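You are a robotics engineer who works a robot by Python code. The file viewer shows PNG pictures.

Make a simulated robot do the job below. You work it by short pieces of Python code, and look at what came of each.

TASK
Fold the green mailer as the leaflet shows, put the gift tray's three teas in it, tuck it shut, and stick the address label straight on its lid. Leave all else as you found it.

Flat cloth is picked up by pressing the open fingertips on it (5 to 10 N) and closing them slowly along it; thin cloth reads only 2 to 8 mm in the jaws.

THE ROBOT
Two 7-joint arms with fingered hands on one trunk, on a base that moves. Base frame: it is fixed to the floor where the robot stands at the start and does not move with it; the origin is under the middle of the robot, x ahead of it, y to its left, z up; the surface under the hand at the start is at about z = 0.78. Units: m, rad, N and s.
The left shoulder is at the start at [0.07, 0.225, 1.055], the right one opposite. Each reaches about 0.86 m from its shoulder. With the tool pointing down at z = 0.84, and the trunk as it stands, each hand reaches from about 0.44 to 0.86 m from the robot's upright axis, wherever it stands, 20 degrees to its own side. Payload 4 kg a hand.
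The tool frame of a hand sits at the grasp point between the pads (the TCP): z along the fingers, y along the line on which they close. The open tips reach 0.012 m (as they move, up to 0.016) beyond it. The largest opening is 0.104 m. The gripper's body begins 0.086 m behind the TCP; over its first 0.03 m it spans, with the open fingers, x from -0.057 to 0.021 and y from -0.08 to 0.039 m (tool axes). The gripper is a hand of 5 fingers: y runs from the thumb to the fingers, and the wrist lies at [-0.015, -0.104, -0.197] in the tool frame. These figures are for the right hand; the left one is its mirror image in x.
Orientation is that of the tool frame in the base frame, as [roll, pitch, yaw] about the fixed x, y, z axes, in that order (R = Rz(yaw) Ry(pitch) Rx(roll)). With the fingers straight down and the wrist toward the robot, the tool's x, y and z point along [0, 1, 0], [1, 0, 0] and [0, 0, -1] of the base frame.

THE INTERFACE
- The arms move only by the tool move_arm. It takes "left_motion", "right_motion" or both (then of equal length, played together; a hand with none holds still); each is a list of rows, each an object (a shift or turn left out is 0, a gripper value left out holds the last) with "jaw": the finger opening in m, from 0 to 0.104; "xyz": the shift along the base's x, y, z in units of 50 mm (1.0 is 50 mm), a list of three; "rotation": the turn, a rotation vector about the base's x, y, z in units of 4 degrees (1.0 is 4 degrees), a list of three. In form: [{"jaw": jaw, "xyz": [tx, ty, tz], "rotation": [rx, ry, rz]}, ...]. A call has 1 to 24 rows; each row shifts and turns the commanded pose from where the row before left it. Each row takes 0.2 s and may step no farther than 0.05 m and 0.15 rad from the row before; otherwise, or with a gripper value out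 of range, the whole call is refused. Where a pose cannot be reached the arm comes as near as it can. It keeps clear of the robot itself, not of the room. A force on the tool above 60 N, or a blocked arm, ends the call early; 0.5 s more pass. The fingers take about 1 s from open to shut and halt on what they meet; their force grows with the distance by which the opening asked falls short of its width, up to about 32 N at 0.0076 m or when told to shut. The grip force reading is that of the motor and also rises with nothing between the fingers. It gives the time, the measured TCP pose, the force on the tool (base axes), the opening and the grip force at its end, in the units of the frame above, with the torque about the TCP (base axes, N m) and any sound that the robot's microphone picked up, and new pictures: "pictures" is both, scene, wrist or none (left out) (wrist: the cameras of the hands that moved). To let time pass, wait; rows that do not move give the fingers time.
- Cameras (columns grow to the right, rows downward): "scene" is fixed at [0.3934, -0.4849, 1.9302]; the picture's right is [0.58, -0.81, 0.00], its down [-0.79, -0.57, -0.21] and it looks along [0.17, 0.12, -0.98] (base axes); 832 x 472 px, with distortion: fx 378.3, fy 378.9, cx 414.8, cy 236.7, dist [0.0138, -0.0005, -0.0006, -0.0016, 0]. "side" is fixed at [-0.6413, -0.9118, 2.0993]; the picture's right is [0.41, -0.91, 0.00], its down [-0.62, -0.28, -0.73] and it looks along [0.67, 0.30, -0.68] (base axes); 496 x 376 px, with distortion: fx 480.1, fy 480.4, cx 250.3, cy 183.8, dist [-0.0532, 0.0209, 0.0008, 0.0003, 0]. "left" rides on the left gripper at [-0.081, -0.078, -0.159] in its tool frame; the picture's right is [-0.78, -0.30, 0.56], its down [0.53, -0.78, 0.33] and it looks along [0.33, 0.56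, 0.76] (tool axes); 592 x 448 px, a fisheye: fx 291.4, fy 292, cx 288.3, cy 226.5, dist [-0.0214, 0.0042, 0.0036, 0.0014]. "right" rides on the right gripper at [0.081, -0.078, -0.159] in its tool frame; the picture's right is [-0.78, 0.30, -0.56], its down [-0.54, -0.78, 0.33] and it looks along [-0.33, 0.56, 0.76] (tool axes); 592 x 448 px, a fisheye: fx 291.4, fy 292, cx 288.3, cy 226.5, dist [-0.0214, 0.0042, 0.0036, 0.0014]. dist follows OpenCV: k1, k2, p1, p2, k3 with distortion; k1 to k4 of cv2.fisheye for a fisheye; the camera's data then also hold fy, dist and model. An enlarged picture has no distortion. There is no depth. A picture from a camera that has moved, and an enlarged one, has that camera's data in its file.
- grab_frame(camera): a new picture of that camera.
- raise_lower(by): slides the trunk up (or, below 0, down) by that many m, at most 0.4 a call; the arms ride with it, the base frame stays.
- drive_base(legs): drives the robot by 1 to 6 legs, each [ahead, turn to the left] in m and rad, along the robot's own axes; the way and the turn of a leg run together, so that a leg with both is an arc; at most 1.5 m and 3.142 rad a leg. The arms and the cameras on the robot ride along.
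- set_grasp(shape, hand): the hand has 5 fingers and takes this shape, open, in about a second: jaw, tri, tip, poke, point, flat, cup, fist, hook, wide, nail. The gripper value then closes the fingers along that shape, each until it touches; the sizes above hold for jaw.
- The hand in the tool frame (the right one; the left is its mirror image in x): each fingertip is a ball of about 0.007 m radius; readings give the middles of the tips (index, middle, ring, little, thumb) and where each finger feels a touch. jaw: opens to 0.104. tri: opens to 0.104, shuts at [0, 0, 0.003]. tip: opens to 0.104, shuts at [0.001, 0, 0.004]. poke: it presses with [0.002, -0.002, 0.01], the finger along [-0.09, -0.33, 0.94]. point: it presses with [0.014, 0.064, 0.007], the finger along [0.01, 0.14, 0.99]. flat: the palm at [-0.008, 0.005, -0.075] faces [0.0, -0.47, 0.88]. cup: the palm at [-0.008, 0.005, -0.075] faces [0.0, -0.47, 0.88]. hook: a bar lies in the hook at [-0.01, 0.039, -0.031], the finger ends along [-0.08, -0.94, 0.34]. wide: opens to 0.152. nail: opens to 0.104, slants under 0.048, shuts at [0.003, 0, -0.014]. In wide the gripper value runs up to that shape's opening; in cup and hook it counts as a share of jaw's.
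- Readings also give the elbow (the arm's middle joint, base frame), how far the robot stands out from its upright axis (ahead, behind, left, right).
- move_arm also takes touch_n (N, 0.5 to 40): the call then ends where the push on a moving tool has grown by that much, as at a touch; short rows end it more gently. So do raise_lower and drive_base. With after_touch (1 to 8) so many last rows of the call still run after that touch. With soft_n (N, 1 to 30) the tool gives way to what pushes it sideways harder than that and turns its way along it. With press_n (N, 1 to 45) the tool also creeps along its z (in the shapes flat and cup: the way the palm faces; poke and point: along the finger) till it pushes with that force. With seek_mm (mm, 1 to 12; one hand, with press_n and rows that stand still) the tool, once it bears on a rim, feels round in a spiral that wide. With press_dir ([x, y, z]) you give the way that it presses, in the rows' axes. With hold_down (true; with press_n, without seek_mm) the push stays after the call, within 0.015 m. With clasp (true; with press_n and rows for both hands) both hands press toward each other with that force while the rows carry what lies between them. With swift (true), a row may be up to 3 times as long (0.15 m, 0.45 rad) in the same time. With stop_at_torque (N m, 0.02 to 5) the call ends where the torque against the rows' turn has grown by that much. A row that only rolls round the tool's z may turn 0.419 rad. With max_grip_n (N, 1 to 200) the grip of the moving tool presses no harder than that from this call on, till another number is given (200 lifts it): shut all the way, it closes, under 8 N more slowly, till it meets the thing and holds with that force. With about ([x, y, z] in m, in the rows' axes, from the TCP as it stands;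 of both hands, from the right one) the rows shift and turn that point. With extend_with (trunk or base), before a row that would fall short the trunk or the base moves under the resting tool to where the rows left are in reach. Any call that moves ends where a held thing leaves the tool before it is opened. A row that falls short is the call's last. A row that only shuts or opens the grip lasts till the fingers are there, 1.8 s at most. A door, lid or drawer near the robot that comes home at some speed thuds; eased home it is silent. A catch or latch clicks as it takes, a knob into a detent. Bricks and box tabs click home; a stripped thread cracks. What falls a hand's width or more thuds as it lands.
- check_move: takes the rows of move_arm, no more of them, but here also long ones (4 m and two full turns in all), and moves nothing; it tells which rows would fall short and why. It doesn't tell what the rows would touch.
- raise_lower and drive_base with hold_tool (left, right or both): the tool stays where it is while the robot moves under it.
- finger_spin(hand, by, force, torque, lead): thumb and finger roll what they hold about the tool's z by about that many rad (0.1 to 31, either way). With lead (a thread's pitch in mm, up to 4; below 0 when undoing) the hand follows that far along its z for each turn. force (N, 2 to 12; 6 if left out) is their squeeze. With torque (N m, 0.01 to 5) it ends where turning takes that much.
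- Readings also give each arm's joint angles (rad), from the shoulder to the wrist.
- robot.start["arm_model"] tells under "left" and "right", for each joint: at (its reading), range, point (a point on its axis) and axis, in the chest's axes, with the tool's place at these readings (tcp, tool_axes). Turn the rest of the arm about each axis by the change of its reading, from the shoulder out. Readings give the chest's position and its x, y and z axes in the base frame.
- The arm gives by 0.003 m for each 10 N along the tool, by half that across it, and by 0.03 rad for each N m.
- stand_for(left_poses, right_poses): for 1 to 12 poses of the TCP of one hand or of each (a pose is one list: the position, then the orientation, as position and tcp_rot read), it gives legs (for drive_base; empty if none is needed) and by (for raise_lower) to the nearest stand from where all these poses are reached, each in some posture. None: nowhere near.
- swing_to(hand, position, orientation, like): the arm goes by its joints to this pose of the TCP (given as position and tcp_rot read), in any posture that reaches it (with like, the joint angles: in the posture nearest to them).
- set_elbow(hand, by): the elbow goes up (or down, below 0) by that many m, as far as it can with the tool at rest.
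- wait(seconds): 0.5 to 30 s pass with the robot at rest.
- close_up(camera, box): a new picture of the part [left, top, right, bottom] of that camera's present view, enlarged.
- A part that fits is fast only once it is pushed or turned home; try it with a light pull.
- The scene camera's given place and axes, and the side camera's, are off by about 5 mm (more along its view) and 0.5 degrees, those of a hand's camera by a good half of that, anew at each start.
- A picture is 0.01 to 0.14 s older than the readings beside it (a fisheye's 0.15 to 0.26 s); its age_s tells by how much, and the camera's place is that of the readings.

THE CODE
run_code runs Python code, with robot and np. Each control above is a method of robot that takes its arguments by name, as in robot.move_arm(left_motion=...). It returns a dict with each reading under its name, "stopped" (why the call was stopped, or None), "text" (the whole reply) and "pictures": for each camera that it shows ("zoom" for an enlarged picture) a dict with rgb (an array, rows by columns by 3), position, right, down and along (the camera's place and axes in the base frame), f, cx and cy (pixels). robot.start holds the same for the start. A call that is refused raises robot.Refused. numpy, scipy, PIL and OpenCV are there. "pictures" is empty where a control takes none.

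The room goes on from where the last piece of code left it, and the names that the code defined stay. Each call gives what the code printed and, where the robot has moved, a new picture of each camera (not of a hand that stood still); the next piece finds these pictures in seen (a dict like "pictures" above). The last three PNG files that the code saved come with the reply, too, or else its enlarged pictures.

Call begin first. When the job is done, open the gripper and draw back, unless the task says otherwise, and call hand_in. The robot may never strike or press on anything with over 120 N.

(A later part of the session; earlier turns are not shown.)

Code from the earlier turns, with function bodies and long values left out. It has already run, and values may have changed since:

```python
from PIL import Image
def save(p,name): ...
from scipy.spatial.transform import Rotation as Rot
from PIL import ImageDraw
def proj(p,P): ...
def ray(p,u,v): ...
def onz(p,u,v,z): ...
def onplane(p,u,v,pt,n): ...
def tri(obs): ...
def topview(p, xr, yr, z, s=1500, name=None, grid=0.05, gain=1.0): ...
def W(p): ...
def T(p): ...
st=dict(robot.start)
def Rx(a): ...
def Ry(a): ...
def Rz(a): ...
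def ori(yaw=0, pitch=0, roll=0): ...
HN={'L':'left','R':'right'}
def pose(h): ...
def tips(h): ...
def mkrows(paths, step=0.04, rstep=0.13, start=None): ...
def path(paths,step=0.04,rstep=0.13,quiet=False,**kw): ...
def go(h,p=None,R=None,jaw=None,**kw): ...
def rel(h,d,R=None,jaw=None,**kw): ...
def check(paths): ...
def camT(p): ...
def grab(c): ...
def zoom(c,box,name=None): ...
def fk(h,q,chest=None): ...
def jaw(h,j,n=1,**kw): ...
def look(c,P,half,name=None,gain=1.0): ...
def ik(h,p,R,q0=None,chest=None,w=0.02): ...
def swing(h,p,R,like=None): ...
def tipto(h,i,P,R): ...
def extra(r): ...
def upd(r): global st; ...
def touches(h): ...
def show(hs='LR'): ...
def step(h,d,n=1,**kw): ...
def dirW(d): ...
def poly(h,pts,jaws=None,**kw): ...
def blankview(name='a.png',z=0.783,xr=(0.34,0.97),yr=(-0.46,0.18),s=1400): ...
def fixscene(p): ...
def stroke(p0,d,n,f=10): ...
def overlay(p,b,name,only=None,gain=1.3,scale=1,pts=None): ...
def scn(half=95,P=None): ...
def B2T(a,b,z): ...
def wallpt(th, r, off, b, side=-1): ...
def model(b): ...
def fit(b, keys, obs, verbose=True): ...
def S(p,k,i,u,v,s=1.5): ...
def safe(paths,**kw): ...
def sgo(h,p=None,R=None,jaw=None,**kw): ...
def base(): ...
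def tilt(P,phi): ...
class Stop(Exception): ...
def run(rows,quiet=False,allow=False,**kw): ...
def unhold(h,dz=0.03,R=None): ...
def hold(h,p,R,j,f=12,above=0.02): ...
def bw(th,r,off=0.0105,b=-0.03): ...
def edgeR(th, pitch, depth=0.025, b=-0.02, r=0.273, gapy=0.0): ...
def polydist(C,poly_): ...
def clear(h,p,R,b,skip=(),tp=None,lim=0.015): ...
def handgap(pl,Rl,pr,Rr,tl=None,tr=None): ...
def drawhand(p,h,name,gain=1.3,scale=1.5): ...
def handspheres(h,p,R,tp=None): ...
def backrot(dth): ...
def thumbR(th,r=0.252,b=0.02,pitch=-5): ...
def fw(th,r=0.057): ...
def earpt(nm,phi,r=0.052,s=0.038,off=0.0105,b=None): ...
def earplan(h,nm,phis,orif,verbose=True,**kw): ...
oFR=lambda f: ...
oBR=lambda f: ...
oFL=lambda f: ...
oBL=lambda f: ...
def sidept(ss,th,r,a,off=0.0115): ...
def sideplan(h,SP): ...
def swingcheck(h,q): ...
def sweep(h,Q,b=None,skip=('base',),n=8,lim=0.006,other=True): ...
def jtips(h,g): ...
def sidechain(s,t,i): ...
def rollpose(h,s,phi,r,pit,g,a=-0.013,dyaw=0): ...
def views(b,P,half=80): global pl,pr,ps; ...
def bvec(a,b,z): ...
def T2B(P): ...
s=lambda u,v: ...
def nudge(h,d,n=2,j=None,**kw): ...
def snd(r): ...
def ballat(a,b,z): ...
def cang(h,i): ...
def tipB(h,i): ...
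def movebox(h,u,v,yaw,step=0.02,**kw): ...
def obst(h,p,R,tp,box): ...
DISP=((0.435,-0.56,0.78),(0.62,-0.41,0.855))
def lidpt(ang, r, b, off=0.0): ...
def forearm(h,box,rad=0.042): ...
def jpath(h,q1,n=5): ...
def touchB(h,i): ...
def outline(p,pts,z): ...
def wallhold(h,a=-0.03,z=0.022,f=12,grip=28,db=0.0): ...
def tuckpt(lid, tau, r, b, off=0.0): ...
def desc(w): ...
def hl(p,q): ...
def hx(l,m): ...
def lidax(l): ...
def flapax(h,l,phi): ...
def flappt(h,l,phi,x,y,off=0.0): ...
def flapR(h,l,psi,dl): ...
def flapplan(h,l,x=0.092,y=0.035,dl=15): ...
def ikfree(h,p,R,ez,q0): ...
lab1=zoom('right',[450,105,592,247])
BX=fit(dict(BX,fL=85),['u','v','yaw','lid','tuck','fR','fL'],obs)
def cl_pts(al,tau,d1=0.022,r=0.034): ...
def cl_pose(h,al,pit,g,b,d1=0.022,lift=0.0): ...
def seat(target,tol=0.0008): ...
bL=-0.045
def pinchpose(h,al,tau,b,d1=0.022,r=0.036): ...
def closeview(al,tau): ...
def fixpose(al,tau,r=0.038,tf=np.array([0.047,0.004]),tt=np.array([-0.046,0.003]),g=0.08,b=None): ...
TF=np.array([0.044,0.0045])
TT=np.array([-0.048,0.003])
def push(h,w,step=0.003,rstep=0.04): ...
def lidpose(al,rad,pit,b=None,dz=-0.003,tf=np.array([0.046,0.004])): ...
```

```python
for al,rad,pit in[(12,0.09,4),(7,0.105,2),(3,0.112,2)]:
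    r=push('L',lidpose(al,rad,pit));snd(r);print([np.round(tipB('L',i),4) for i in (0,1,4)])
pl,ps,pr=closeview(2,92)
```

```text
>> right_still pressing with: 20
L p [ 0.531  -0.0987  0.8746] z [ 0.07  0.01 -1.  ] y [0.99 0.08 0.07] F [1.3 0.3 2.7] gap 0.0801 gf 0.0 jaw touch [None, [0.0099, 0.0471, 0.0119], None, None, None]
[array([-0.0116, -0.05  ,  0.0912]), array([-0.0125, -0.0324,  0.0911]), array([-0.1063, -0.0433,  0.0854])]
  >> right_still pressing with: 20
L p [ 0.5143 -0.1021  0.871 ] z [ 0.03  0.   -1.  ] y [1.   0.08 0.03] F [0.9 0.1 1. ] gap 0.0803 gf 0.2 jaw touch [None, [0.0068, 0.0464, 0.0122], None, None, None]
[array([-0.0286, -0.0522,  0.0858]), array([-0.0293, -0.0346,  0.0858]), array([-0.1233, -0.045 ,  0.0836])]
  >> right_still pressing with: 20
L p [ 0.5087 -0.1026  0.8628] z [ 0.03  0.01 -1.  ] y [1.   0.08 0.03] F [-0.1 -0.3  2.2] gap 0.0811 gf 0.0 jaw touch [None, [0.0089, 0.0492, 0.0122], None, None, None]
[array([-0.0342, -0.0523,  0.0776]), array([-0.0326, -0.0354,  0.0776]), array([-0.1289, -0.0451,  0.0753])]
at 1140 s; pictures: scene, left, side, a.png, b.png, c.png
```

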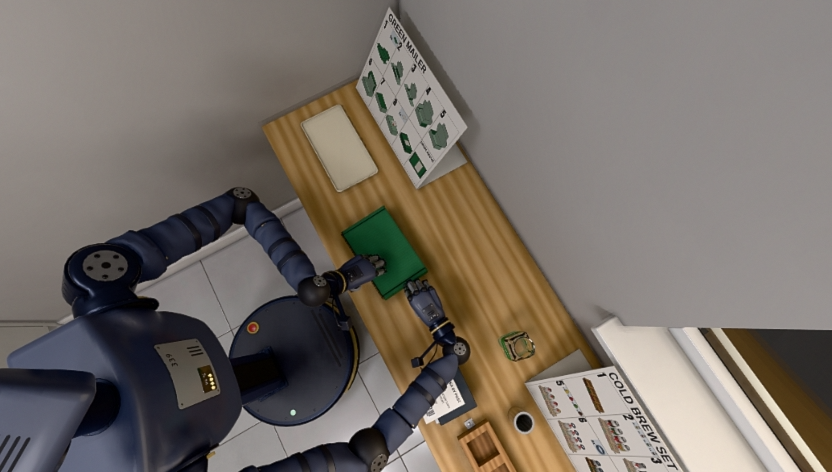

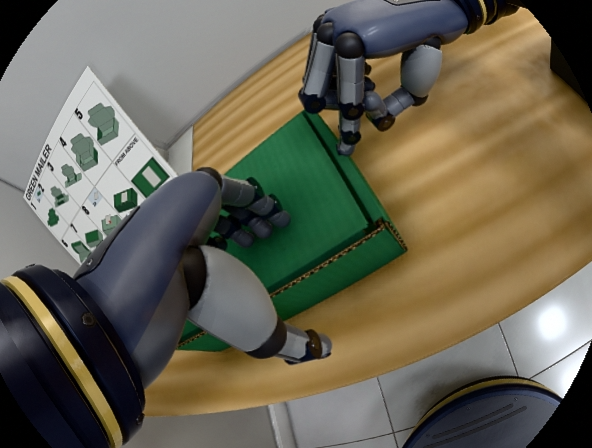

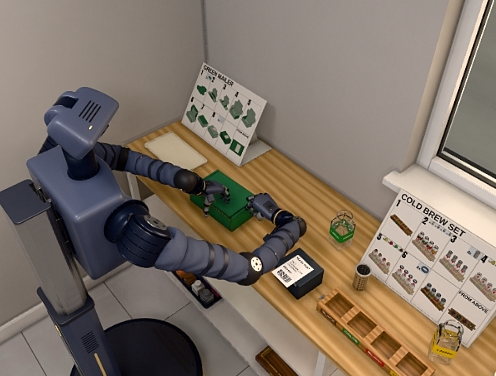

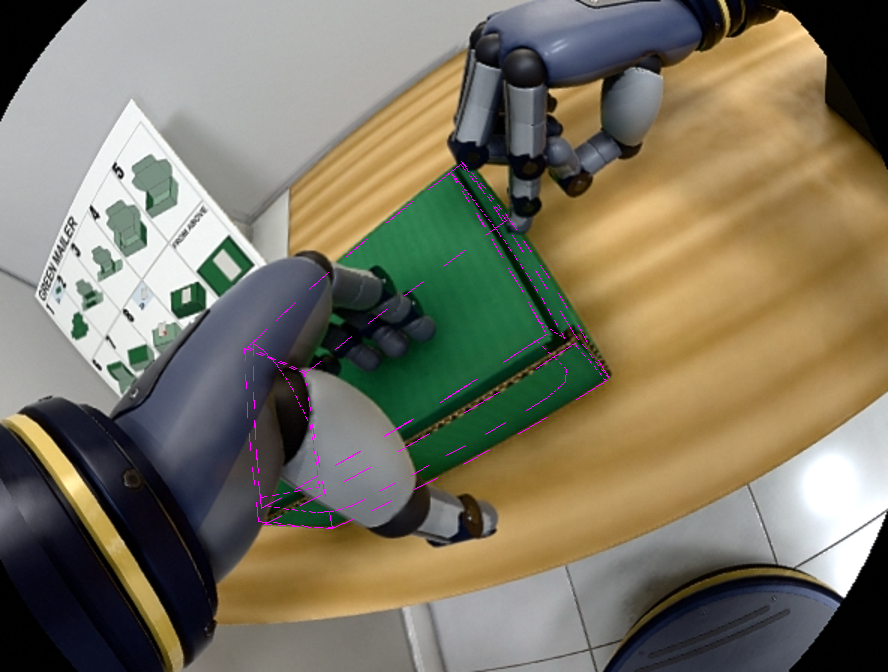

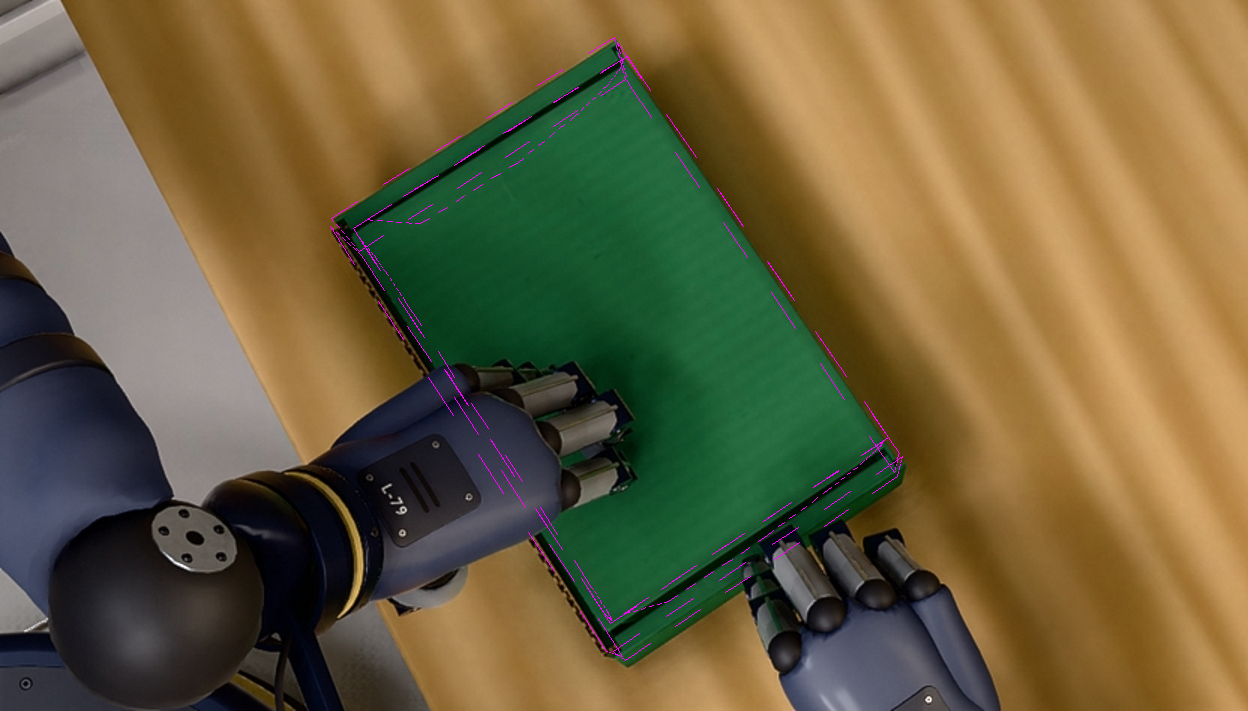

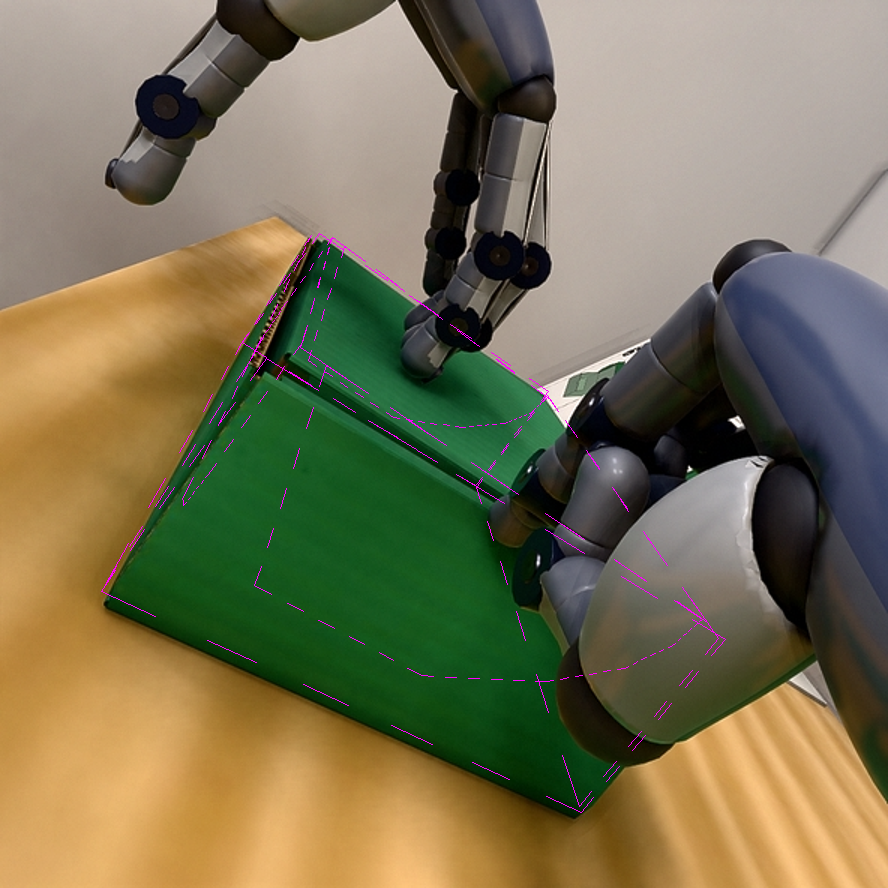

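```python
for k in range(4):
    r=nudge('L',[0,0,-0.002],n=2,allow=True);snd(r);print([np.round(tipB('L',i),4) for i in (0,1)],r['stopped'])
    F=T(st['left_contact_force'])
    if F[2]>7: break
pl,ps,pr=closeview(-1,90)
```

```text
>> right_still pressing with: 20
L p [ 0.5072 -0.1022  0.8625] z [ 0.03  0.01 -1.  ] y [1.   0.08 0.03] F [-0.2  0.5  2. ] gap 0.0803 gf 0.0 jaw touch [None, [0.008, 0.0471, 0.0118], None, None, None]
[array([-0.0357, -0.0517,  0.0773]), array([-0.0356, -0.0344,  0.0765])] None
  >> right_still pressing with: 20
L p [ 0.5098 -0.1017  0.8574] z [ 0.04  0.01 -1.  ] y [1.   0.08 0.04] F [ 0.  -0.3  0. ] gap 0.0803 gf 0.1 jaw touch None
[array([-0.033 , -0.0513,  0.0724]), array([-0.0334, -0.0352,  0.0722])] None
  >> right_still pressing with: 20
L p [ 0.5095 -0.1013  0.8566] z [ 0.04  0.   -1.  ] y [1.   0.08 0.04] F [-0.7  0.9  3.1] gap 0.0804 gf 0.0 jaw touch [None, [0.0086, 0.048, 0.0127], None, None, None]
[array([-0.0333, -0.0509,  0.0717]), array([-0.0322, -0.0342,  0.0713])] None
  >> right_still pressing with: 20
L p [ 0.5093 -0.1013  0.8562] z [ 0.04  0.01 -1.  ] y [1.   0.08 0.04] F [-1.8 -0.2  4. ] gap 0.0804 gf 0.1 jaw touch [None, [0.0087, 0.0483, 0.0122], None, None, None]
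[array([-0.0334, -0.0509,  0.0714]), array([-0.0324, -0.0342,  0.0711])] None
at 1143 s; pictures: scene, left, side, a.png, b.png, c.png
```

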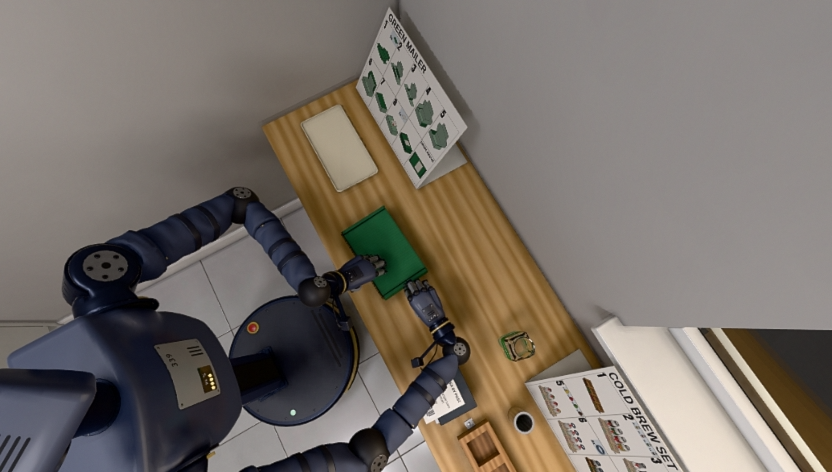

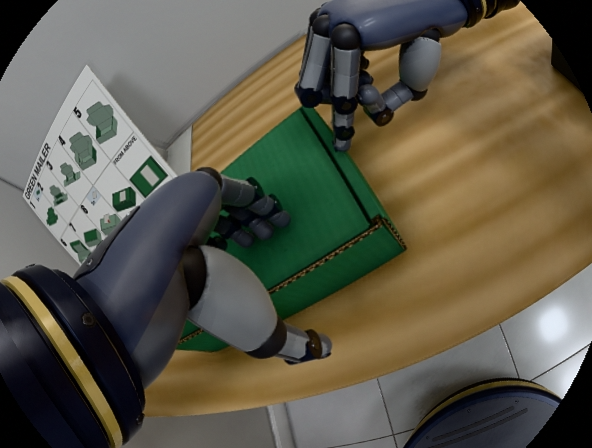

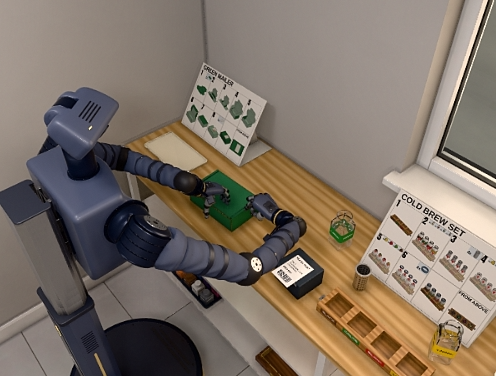

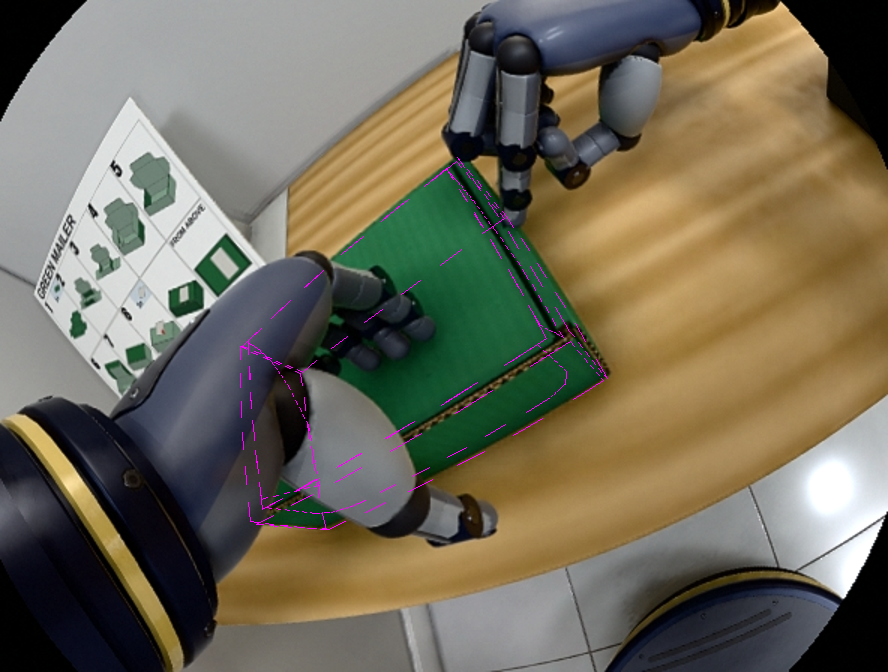

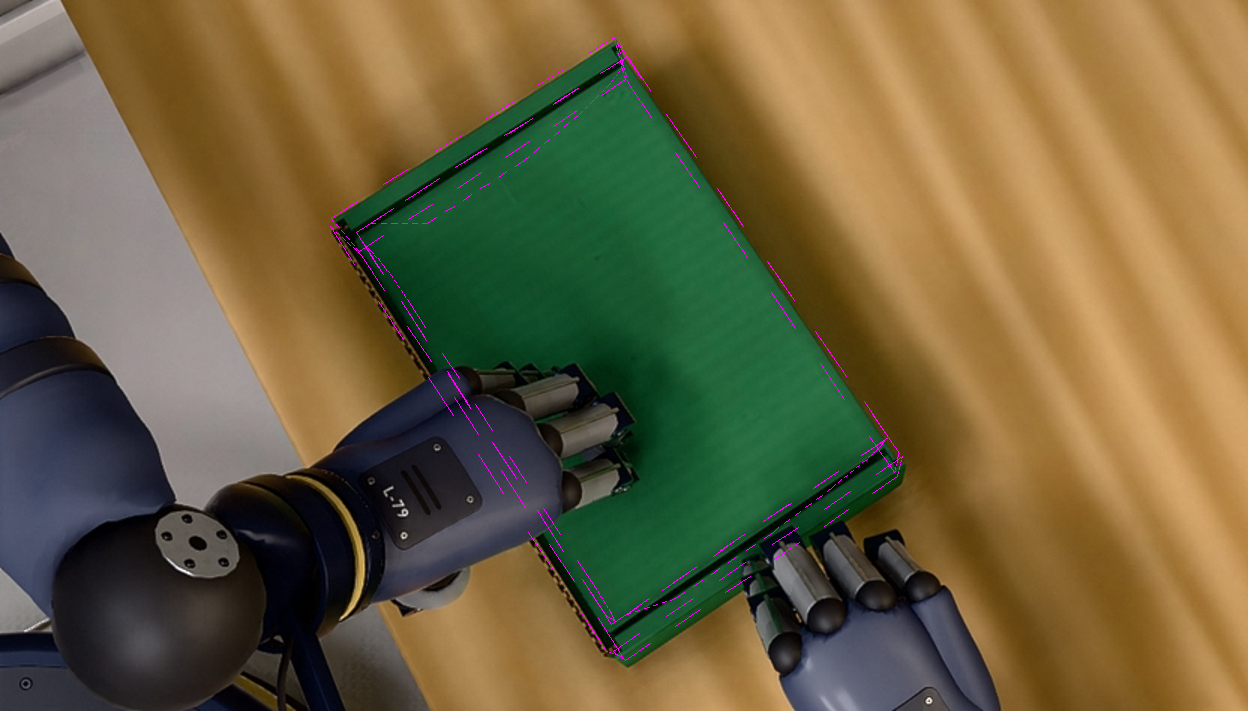

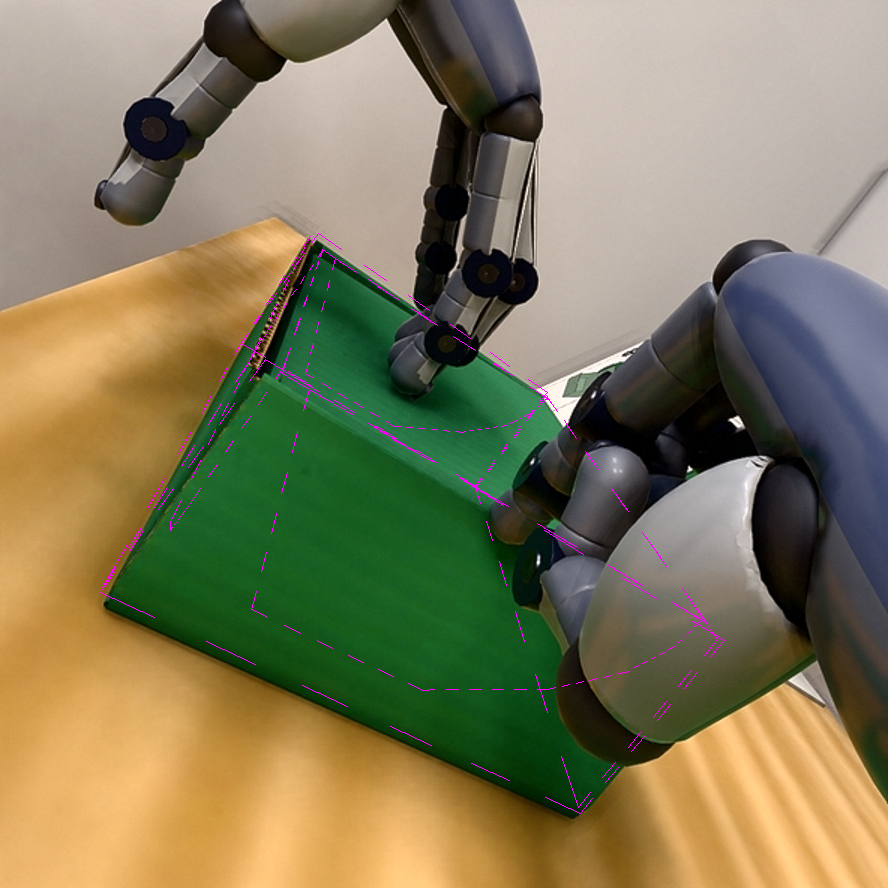

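```python
r=run({'L':[{}]*6},press_n=8,press_dir=[0,0,-1]);snd(r);print([np.round(tipB('L',i),4) for i in (0,1)])
r=nudge('L',[0,0,0.012],n=2,allow=True);snd(r)
r=nudge('L',[0,0,0.04],n=2,allow=True);snd(r)
r=upd(robot.wait(seconds=3))
pl,ps,pr=closeview(-1,90)
```

```text
>> right_still pressing with: 20
L p [ 0.5086 -0.1021  0.8576] z [ 0.05  0.   -1.  ] y [1.   0.08 0.05] F [-0.6  1.5  9.7] gap 0.0804 gf 0.0 jaw touch [None, [0.0093, 0.0469, 0.0119], None, None, None]
[array([-0.0342, -0.0517,  0.0735]), array([-0.0332, -0.035 ,  0.0731])]
  >> right_still pressing with: 20
L p [ 0.5075 -0.1009  0.8637] z [ 0.03  0.   -1.  ] y [1.   0.08 0.03] F [-0.2 -0.7 -0.1] gap 0.081 gf 0.1 jaw touch None
  >> right_still pressing with: 20
L p [ 0.5082 -0.1012  0.9042] z [ 0.03  0.   -1.  ] y [1.   0.08 0.03] F [ 0.1 -0.2 -0.5] gap 0.081 gf 0.1 jaw touch None
at 1150 s; pictures: scene, left, side, a.png, b.png, c.png
```

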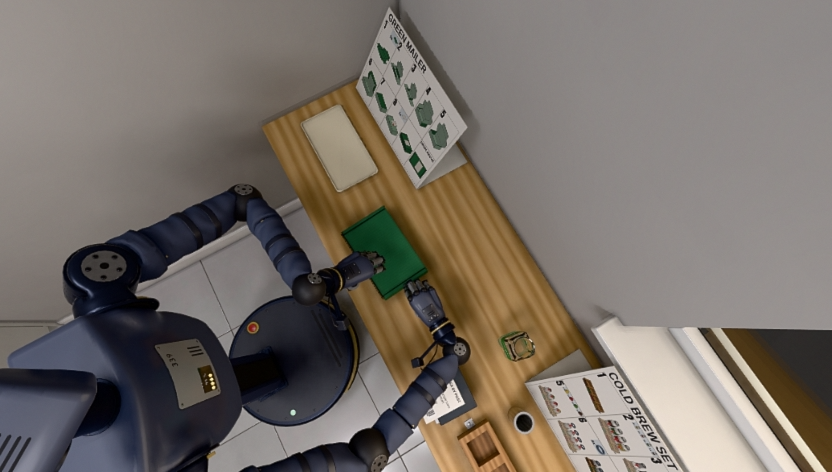

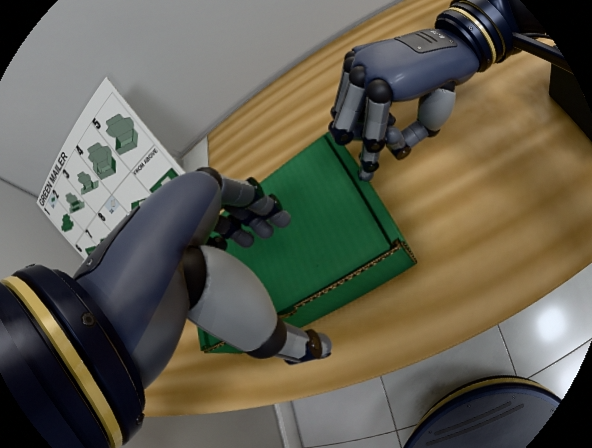

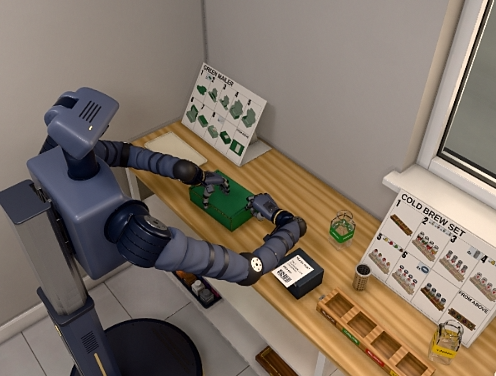

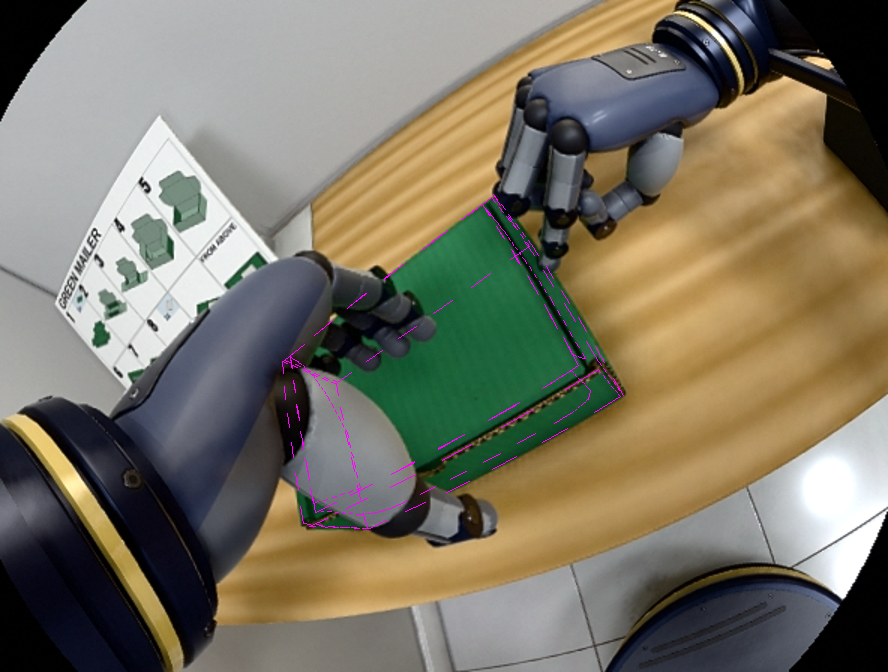

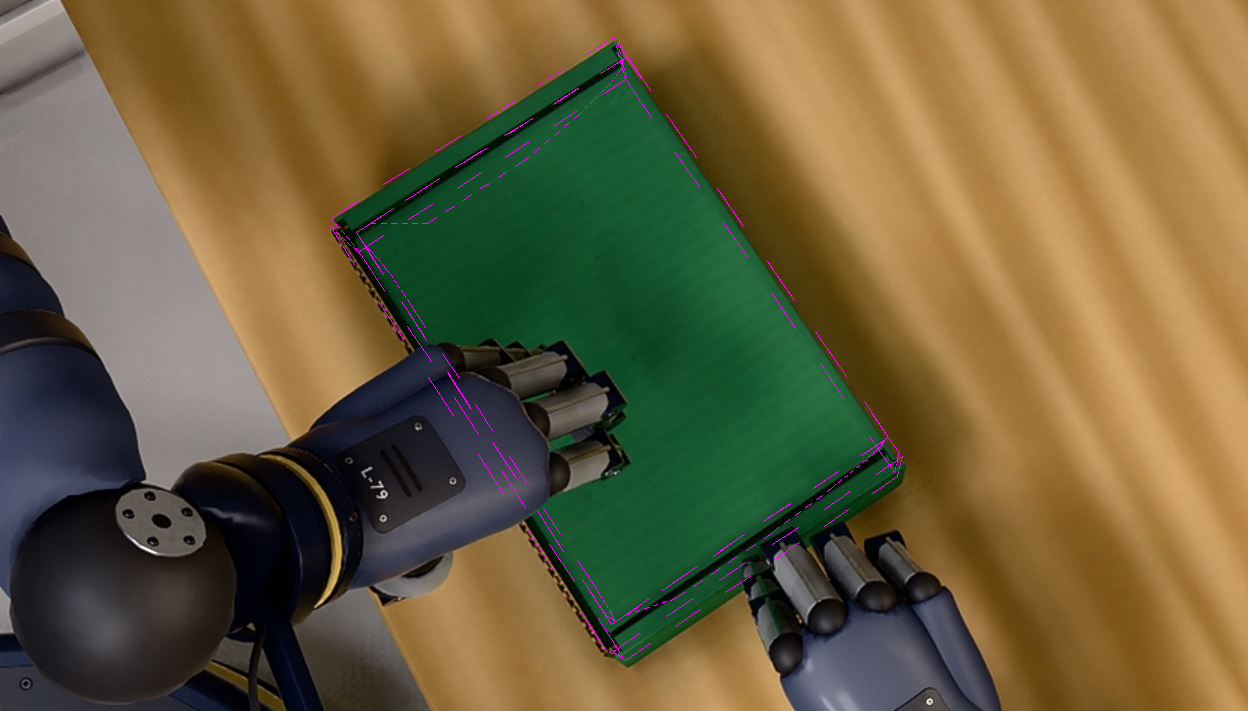

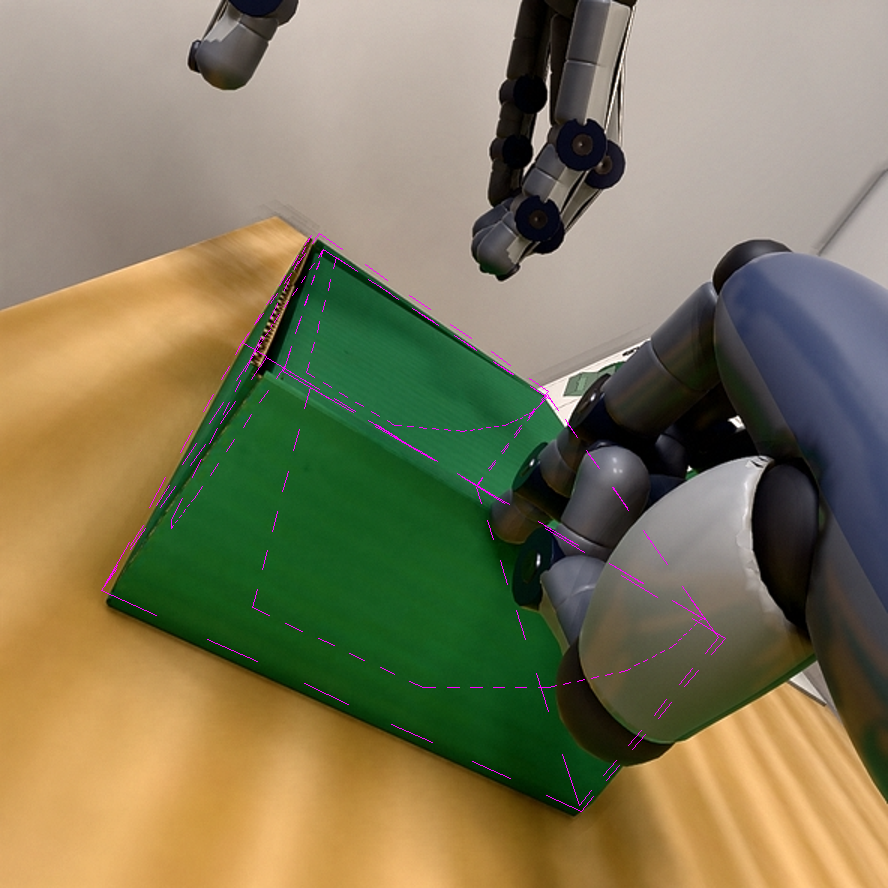

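```python
BX.update(B=90,lid=91,tuck=90,fL=89,fR=90)
unhold('R',0.025)
p,R=pose('R');safe({'R':[(p+[0,0,0.06],R),(np.array([0.58,-0.24,0.99]),ori(80,15))]},step=0.025);print(forearm('R',DISP),st['right_joint angles'])
safe({'L':[(np.array([0.53,0.12,0.99]),ori(-15,5),0.06)]});print(st['left_joint angles'])
r=upd(robot.set_grasp(shape='jaw',hand='right'))
ps=scn(95,[BX['u']+0.0,BX['v'],0.8]);overlay(ps,BX,'a.png',scale=1.5,only=['F','B','sL','sR','lid'])
Q=[(np.array([0.55,-0.27,1.03]),ori(40,15),0.04)]
safe({'R':Q});print(forearm('R',DISP),st['right_joint angles'])
pd=scn(60,[0.52,-0.485,0.85]);Image.fromarray(pd['rgb']).resize((1248,711),Image.BICUBIC).save('b.png')
```

```text
R p [ 0.5808 -0.2408  0.988 ] z [ 0.05  0.26 -0.96] y [0.17 0.95 0.26] F [ 0.4 -0.5 -0.1] gap 0.0 gf 0.1 poke touch None
(array([ 0.567, -0.393,  1.151]), array([ 0.328, -0.592,  1.128]), 240) [1.124, 0.817, -1.147, 1.634, 1.88, -0.963, -0.805]
L p [0.5263 0.121  0.9898] z [ 0.08 -0.02 -1.  ] y [ 0.96 -0.25  0.09] F [-0.5  0.4  0.3] gap 0.0601 gf 0.0 jaw touch None
[0.826, 1.206, -0.878, 2.196, 0.916, -1.107, 0.691]
R p [ 0.5487 -0.2706  1.0314] z [ 0.2   0.17 -0.96] y [0.74 0.62 0.26] F [ 0.1  0.3 -0.6] gap 0.0378 gf 0.1 jaw touch None
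(array([ 0.442, -0.381,  1.194]), array([ 0.279, -0.641,  1.157]), 287) [1.187, 1.061, -1.213, 2.164, 1.033, -0.852, 0.506]
at 1158 s; pictures: scene, right, left, side, a.png, b.png
```

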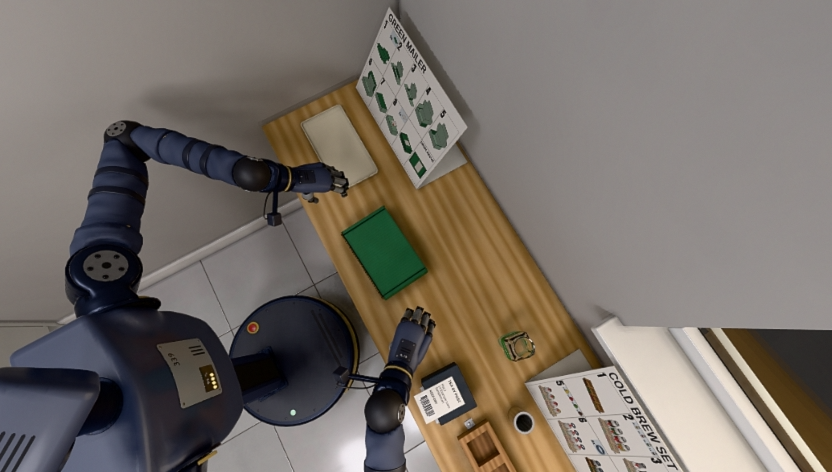

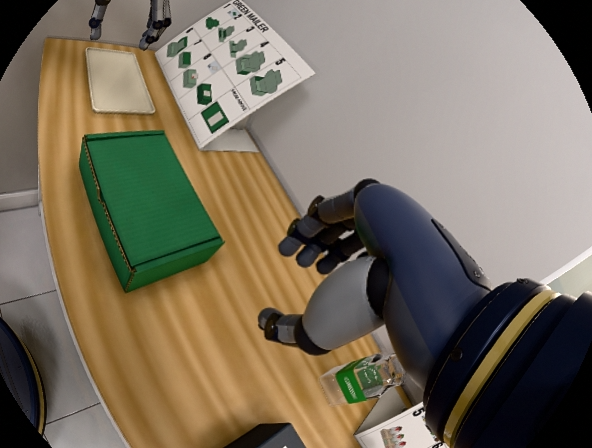

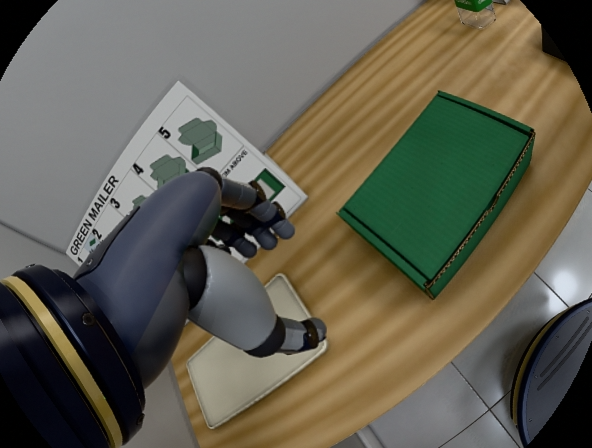

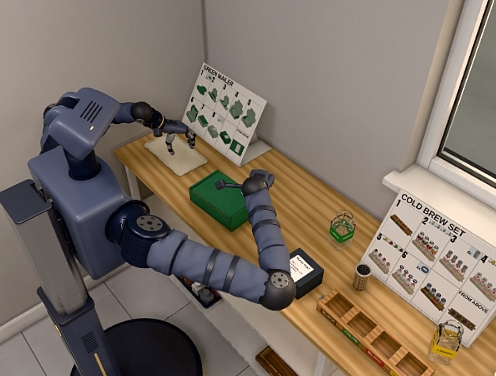

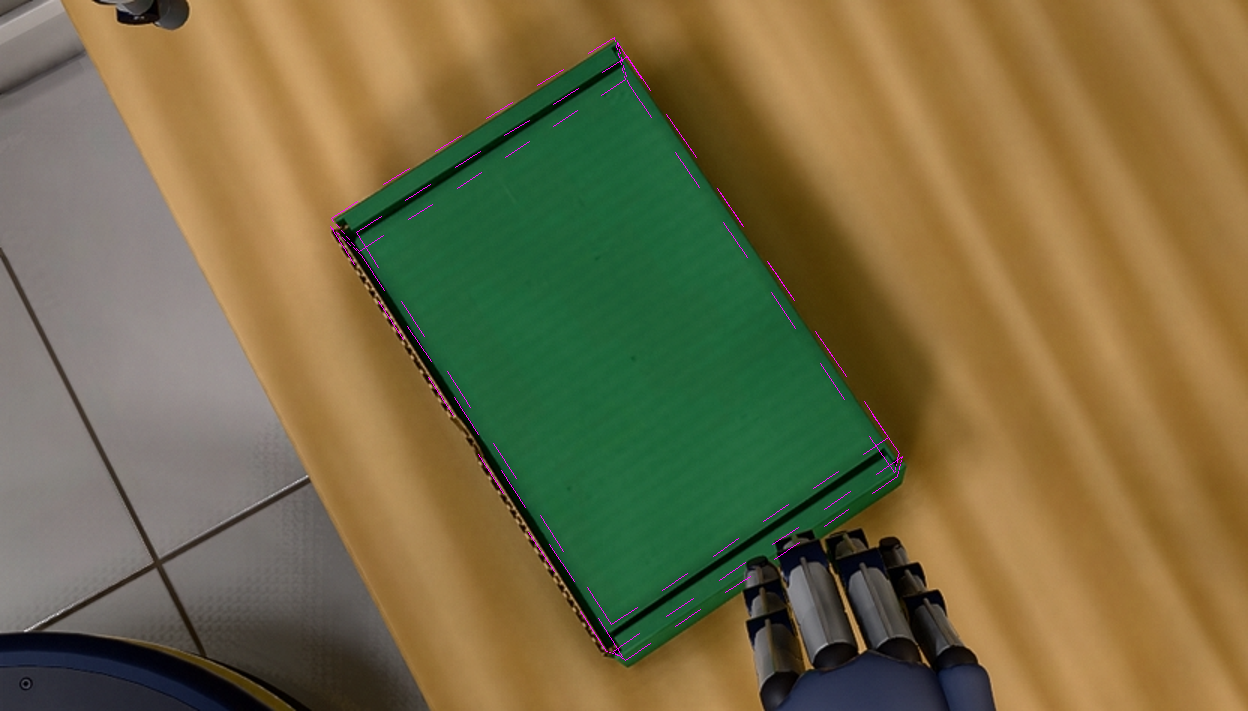

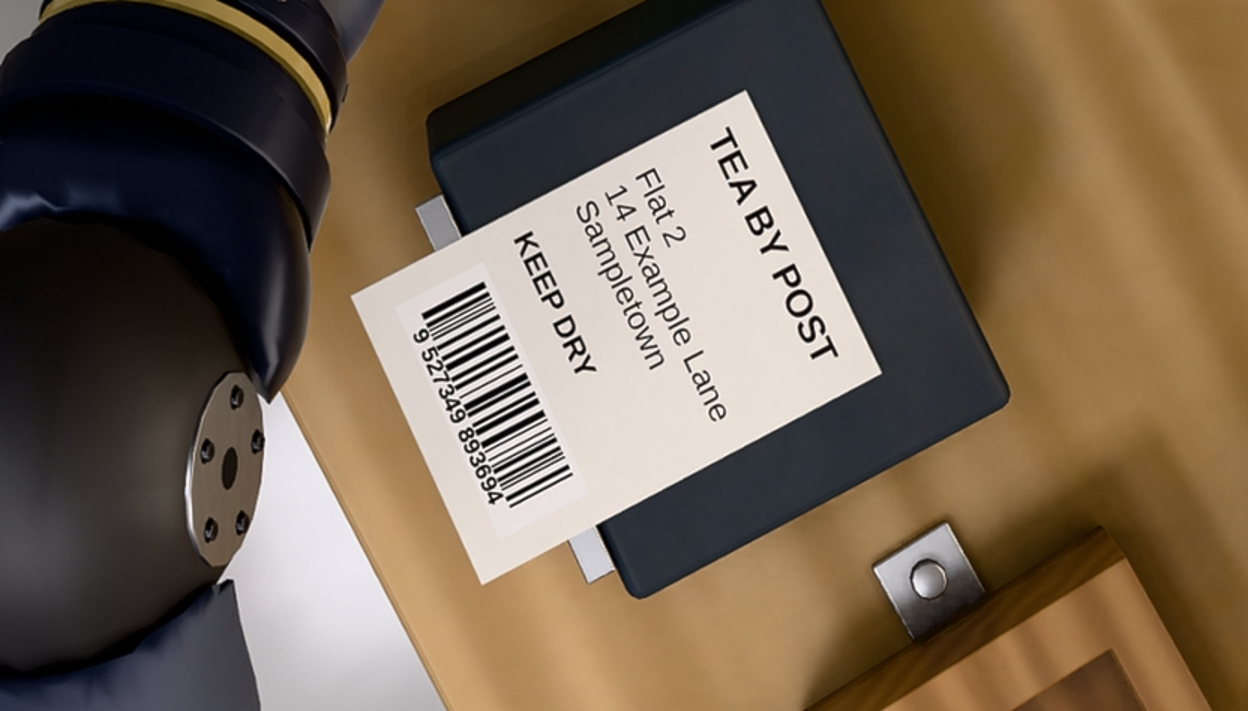

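```python
def px(u,v,s_): return ((u+.5)/s_-.5,(v+.5)/s_-.5)
sc=[(746,90),(882,373),(482,585),(350,296),(416,208),(442,195)]
wr=[(490,1001),(580,882),(1033,847),(899,1037),(752,1057),(723,1053)]
def tri2(obs):
    A_=np.zeros((3,3));b_=np.zeros(3)
    for p,(u,v) in obs:
        d=ray(p,u,v);d=d/np.linalg.norm(d);M=np.eye(3)-np.outer(d,d);A_+=M;b_+=M@p['position']
    X=np.linalg.solve(A_,b_)
    return X,[round(float(np.linalg.norm(np.cross(X-p['position'],ray(p,*uv)/np.linalg.norm(ray(p,*uv)))))*1000,1) for p,uv in obs]
LC=[]
for a_,b_ in zip(sc,wr):
    X,e=tri2([(pd,px(*a_,1.5)),(lab1,px(*b_,2))]);print(np.round(X,4),e);LC.append(X)
LC=np.array(LC)
print(np.linalg.norm(LC[0]-LC[1]),np.linalg.norm(LC[1]-LC[2]),np.degrees(np.arctan2(*(LC[0]+LC[1]-LC[2]-LC[3])[1::-1])))
base()
```

```text
[ 0.5835 -0.4413  0.8567] [3.0, 3.0]
[ 0.5796 -0.5172  0.8561] [3.6, 3.6]
[ 0.4666 -0.5117  0.8548] [3.7, 3.7]
[ 0.4701 -0.4359  0.8548] [2.6, 2.6]
[ 0.4954 -0.4256  0.8526] [3.1, 3.1]
[ 0.5025 -0.4262  0.8524] [2.9, 2.9]
0.07596068493270354 0.1131323118932871 -2.7620996037574543
robot [ 0.03  -0.143] 1.1 chest z 1.2197
at 1158 s; pictures: none, as the robot has not moved
```

```python
LY=-2.8;LN=np.array([0.4683,-0.474,0.855])   # near edge's middle
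ld=Rz(LY)@np.array([1.,0,0])
for pit in (90,80,70):
    Rg=ori(LY,pit);pg=LN+ld*0.012-Rg@[0,0,0.003]
    Q=[(np.array([0.47,-0.36,1.0]),ori(10,45),0.04),(pg-ld*0.06+[0,0,0.04],Rg,0.04),(pg-ld*0.05,Rg,0.03),(pg,Rg,0.03),(pg+[-0.01,0,0.07],Rg,0),(B2T(-0.045,-0.019,0.93),ori(BX['yaw'],75),0),(B2T(-0.045,-0.019,0.885),ori(BX['yaw'],70),0)]
    print(pit);check({'R':Q})
    TAB=((0.432,-2,0.70),(0.975,0.53,0.78))
    print(obst('R',pg,Rg,jtips('R',0.03),TAB),obst('R',pg,Rg,jtips('R',0.03),((0.5,-0.56,0.78),(0.62,-0.41,0.855))))
print(st['trunk travel left (down, up)'])
```

```text
90
CHECK right hand would fall short: row 1 (row 1: joint 4 at its end (1 is at the shoulder); short by 0.041 m and 0.227 rad; another posture of the arm reaches the last pose; with extend_with the robot looks for a place from which the rows are in reach)
right fingertips at the last pose, as now bent (base frame): [[0.473, -0.293, 0.906], [0.467, -0.309, 0.908], [0.46, -0.323, 0.911], [0.444, -0.333, 0.916], [0.455, -0.293, 0.861]]
('thumb', 21) ('tip4', 14)
80
CHECK right hand would fall short: row 1 (row 1: joint 4 at its end (1 is at the shoulder); short by 0.041 m and 0.227 rad; another posture of the arm reaches the last pose; with extend_with the robot looks for a place from which the rows are in reach)
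right fingertips at the last pose, as now bent (base frame): [[0.473, -0.293, 0.906], [0.467, -0.309, 0.908], [0.46, -0.323, 0.911], [0.444, -0.333, 0.916], [0.455, -0.293, 0.861]]
('thumb', 33) ('tip4', 17)
70
CHECK right hand would fall short: row 1 (row 1: joint 4 at its end (1 is at the shoulder); short by 0.041 m and 0.227 rad; another posture of the arm reaches the last pose; with extend_with the robot looks for a place from which the rows are in reach)
right fingertips at the last pose, as now bent (base frame): [[0.473, -0.293, 0.906], [0.467, -0.309, 0.908], [0.46, -0.323, 0.911], [0.444, -0.333, 0.916], [0.455, -0.293, 0.861]]
('thumb', 39) ('tip0', 16)
[-0.717, 0.223]
at 1158 s; pictures: scene, side
```

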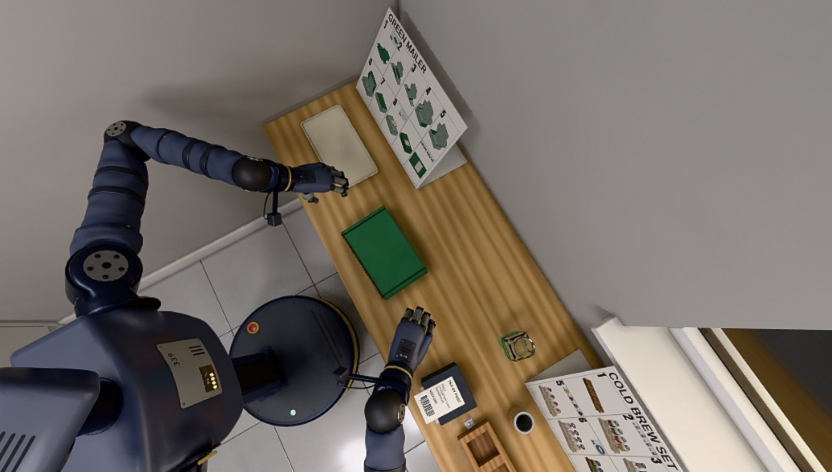

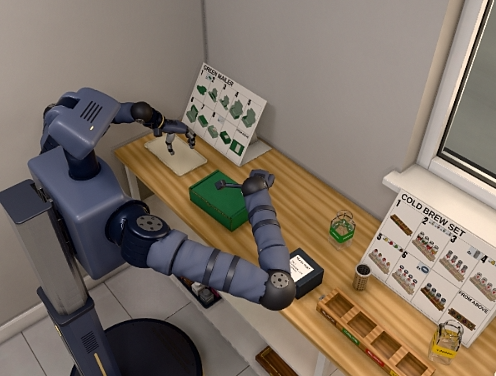

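```python
r=upd(robot.set_grasp(shape='tri',hand='right'))
jaw('R',0.0,max_grip_n=8);print(st['right_fingertips'])
jaw('R',0.03);print(st['right_fingertips']);TRI30=np.array(st['right_fingertips'])
Rg=ori(LY,82);pg=LN+ld*0.012-Rg@[0,0,0.003]
Q=[(np.array([0.58,-0.31,0.98]),ori(15,45),0.03),(np.array([0.54,-0.38,0.95]),ori(5,72),0.03),(np.array([0.45,-0.45,0.93]),Rg,0.03),(pg-ld*0.06+[0,0,0.025],Rg,0.03)]
cur=pose('R')
for w in Q:
    print([obst('R',cur[0]+(w[0]-cur[0])*t,Rot.from_rotvec(Rot.from_matrix(w[1]@cur[1].T).as_rotvec()*t).as_matrix()@cur[1],None,((0.462,-0.56,0.78),(0.62,-0.41,0.857)))[1] for t in (0.25,0.5,0.75,1)]);cur=w
check({'R':Q+[(pg-ld*0.05,Rg),(pg,Rg)]});
```

```text
R p [ 0.5478 -0.2692  1.0332] z [ 0.2   0.17 -0.97] y [0.74 0.63 0.26] F [-0.1 -0.4 -0.3] gap 0.0201 gf 0.1 tri touch None
[[0.0086, 0.0479, 0.0056], [-0.0079, 0.0039, 0.0051], [-0.0246, -0.0066, -0.0551], [-0.0369, -0.0087, -0.0618], [0.001, -0.0046, 0.0042]]
R p [ 0.5478 -0.2692  1.0332] z [ 0.2   0.17 -0.97] y [0.74 0.63 0.26] F [-0.1 -0.5  0.3] gap 0.0299 gf 0.0 tri touch None
[[0.0087, 0.0224, 0.0035], [-0.0087, 0.0221, 0.004], [-0.0246, -0.0066, -0.0551], [-0.0369, -0.0087, -0.0618], [-0.0003, -0.0232, 0.0028]]
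[185, 167, 149, 132]
[113, 94, 77, 60]
[49, 42, 37, 40]
[35, 31, 32, 38]
CHECK every row is in reach
right fingertips at the last pose, as now bent (base frame): [[0.242, -0.628, 0.874], [0.234, -0.644, 0.874], [0.171, -0.629, 0.854], [0.159, -0.636, 0.853], [0.231, -0.632, 0.83]]
at 1166 s; pictures: scene, right, side
```

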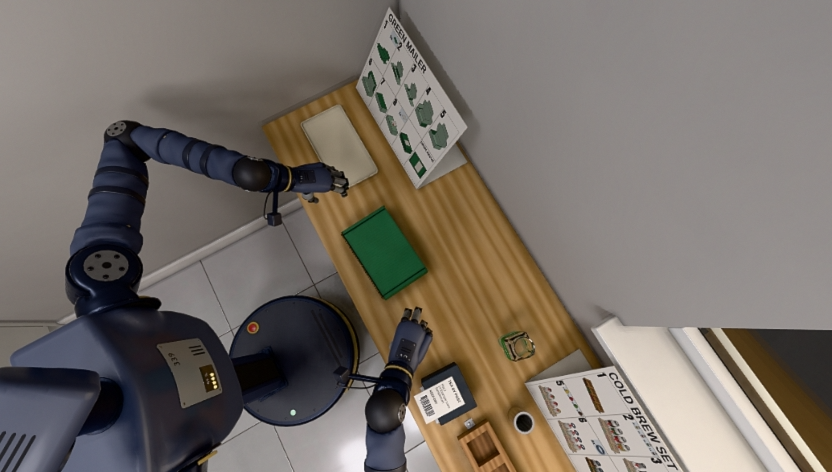

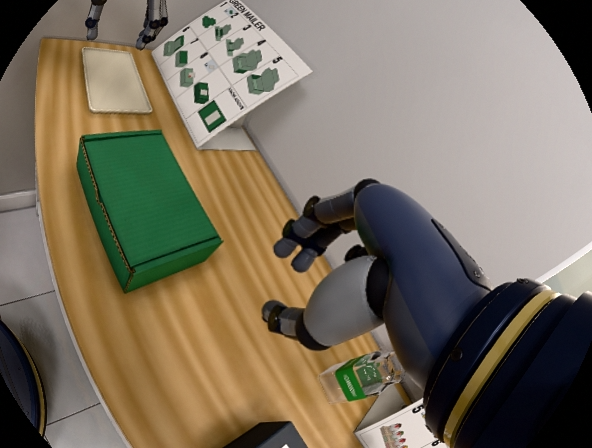

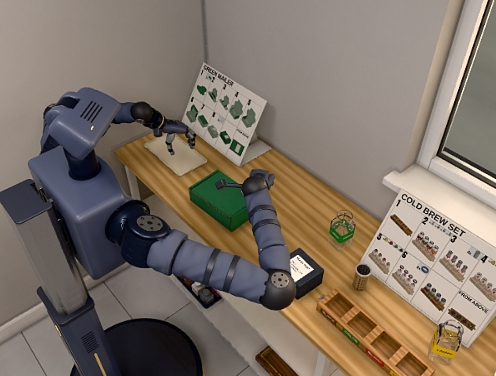

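```python
for w in Q:
    safe({'R':[w]},step=0.025,quiet=True);print(st['right_joint angles'],np.round(T(st['right_elbow']),3))
show('R')
pr=grab('right')
def drawpoly(p,polys,name,scale=1.5,pts=None,gain=1.0):
    I=Image.fromarray(np.clip(p['rgb'].astype(float)*gain,0,255).astype(np.uint8));I=I.resize((int(I.width*scale),int(I.height*scale)),Image.BICUBIC);d=ImageDraw.Draw(I)
    for P,col in polys:
        for i in range(len(P)):
            S_=P[i]+(P[(i+1)%len(P)]-P[i])*np.linspace(0,1,12)[:,None];q=(proj(p,S_)+0.5)*scale-0.5
            for j in range(0,11,2): d.line([tuple(q[j]),tuple(q[j+1])],fill=col,width=1)
    if pts is not None:
        for q in (proj(p,pts)+0.5)*scale-0.5: d.ellipse([q[0]-2,q[1]-2,q[0]+2,q[1]+2],outline=(255,0,0))
    I.save(name)
def tipsT(h): p,R=pose(h);return p+np.array(st[HN[h]+'_fingertips'])@R.T
drawpoly(pr,[(LC[:4],(255,0,255))],'a.png',pts=tipsT('R'))
lab2=zoom('right',[170,170,400,400]);drawpoly(lab2,[(LC[:4],(255,0,255))],'b.png',scale=2,pts=tipsT('R'))
```

```text
[0.454, 1.016, -0.941, 2.203, -0.445, -0.773, 1.44] [ 0.203 -0.636  1.058]
[-0.002, 0.955, -0.805, 1.993, -1.6, -0.995, 2.224] [ 0.127 -0.626  1.017]
[-0.258, 1.04, -0.806, 1.925, -1.84, -1.419, 2.389] [ 0.077 -0.644  1.044]
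[-0.3, 0.988, -0.846, 1.742, -1.923, -1.527, 2.524] [ 0.066 -0.632  1.034]
R p [ 0.4184 -0.4728  0.8799] z [ 0.99 -0.05 -0.14] y [ 0.14 -0.01  0.99] F [-0.1 -0.2 -0.4] gap 0.03 gf 0.0 tri touch None
at 1171 s; pictures: scene, right, side, a.png, b.png
```

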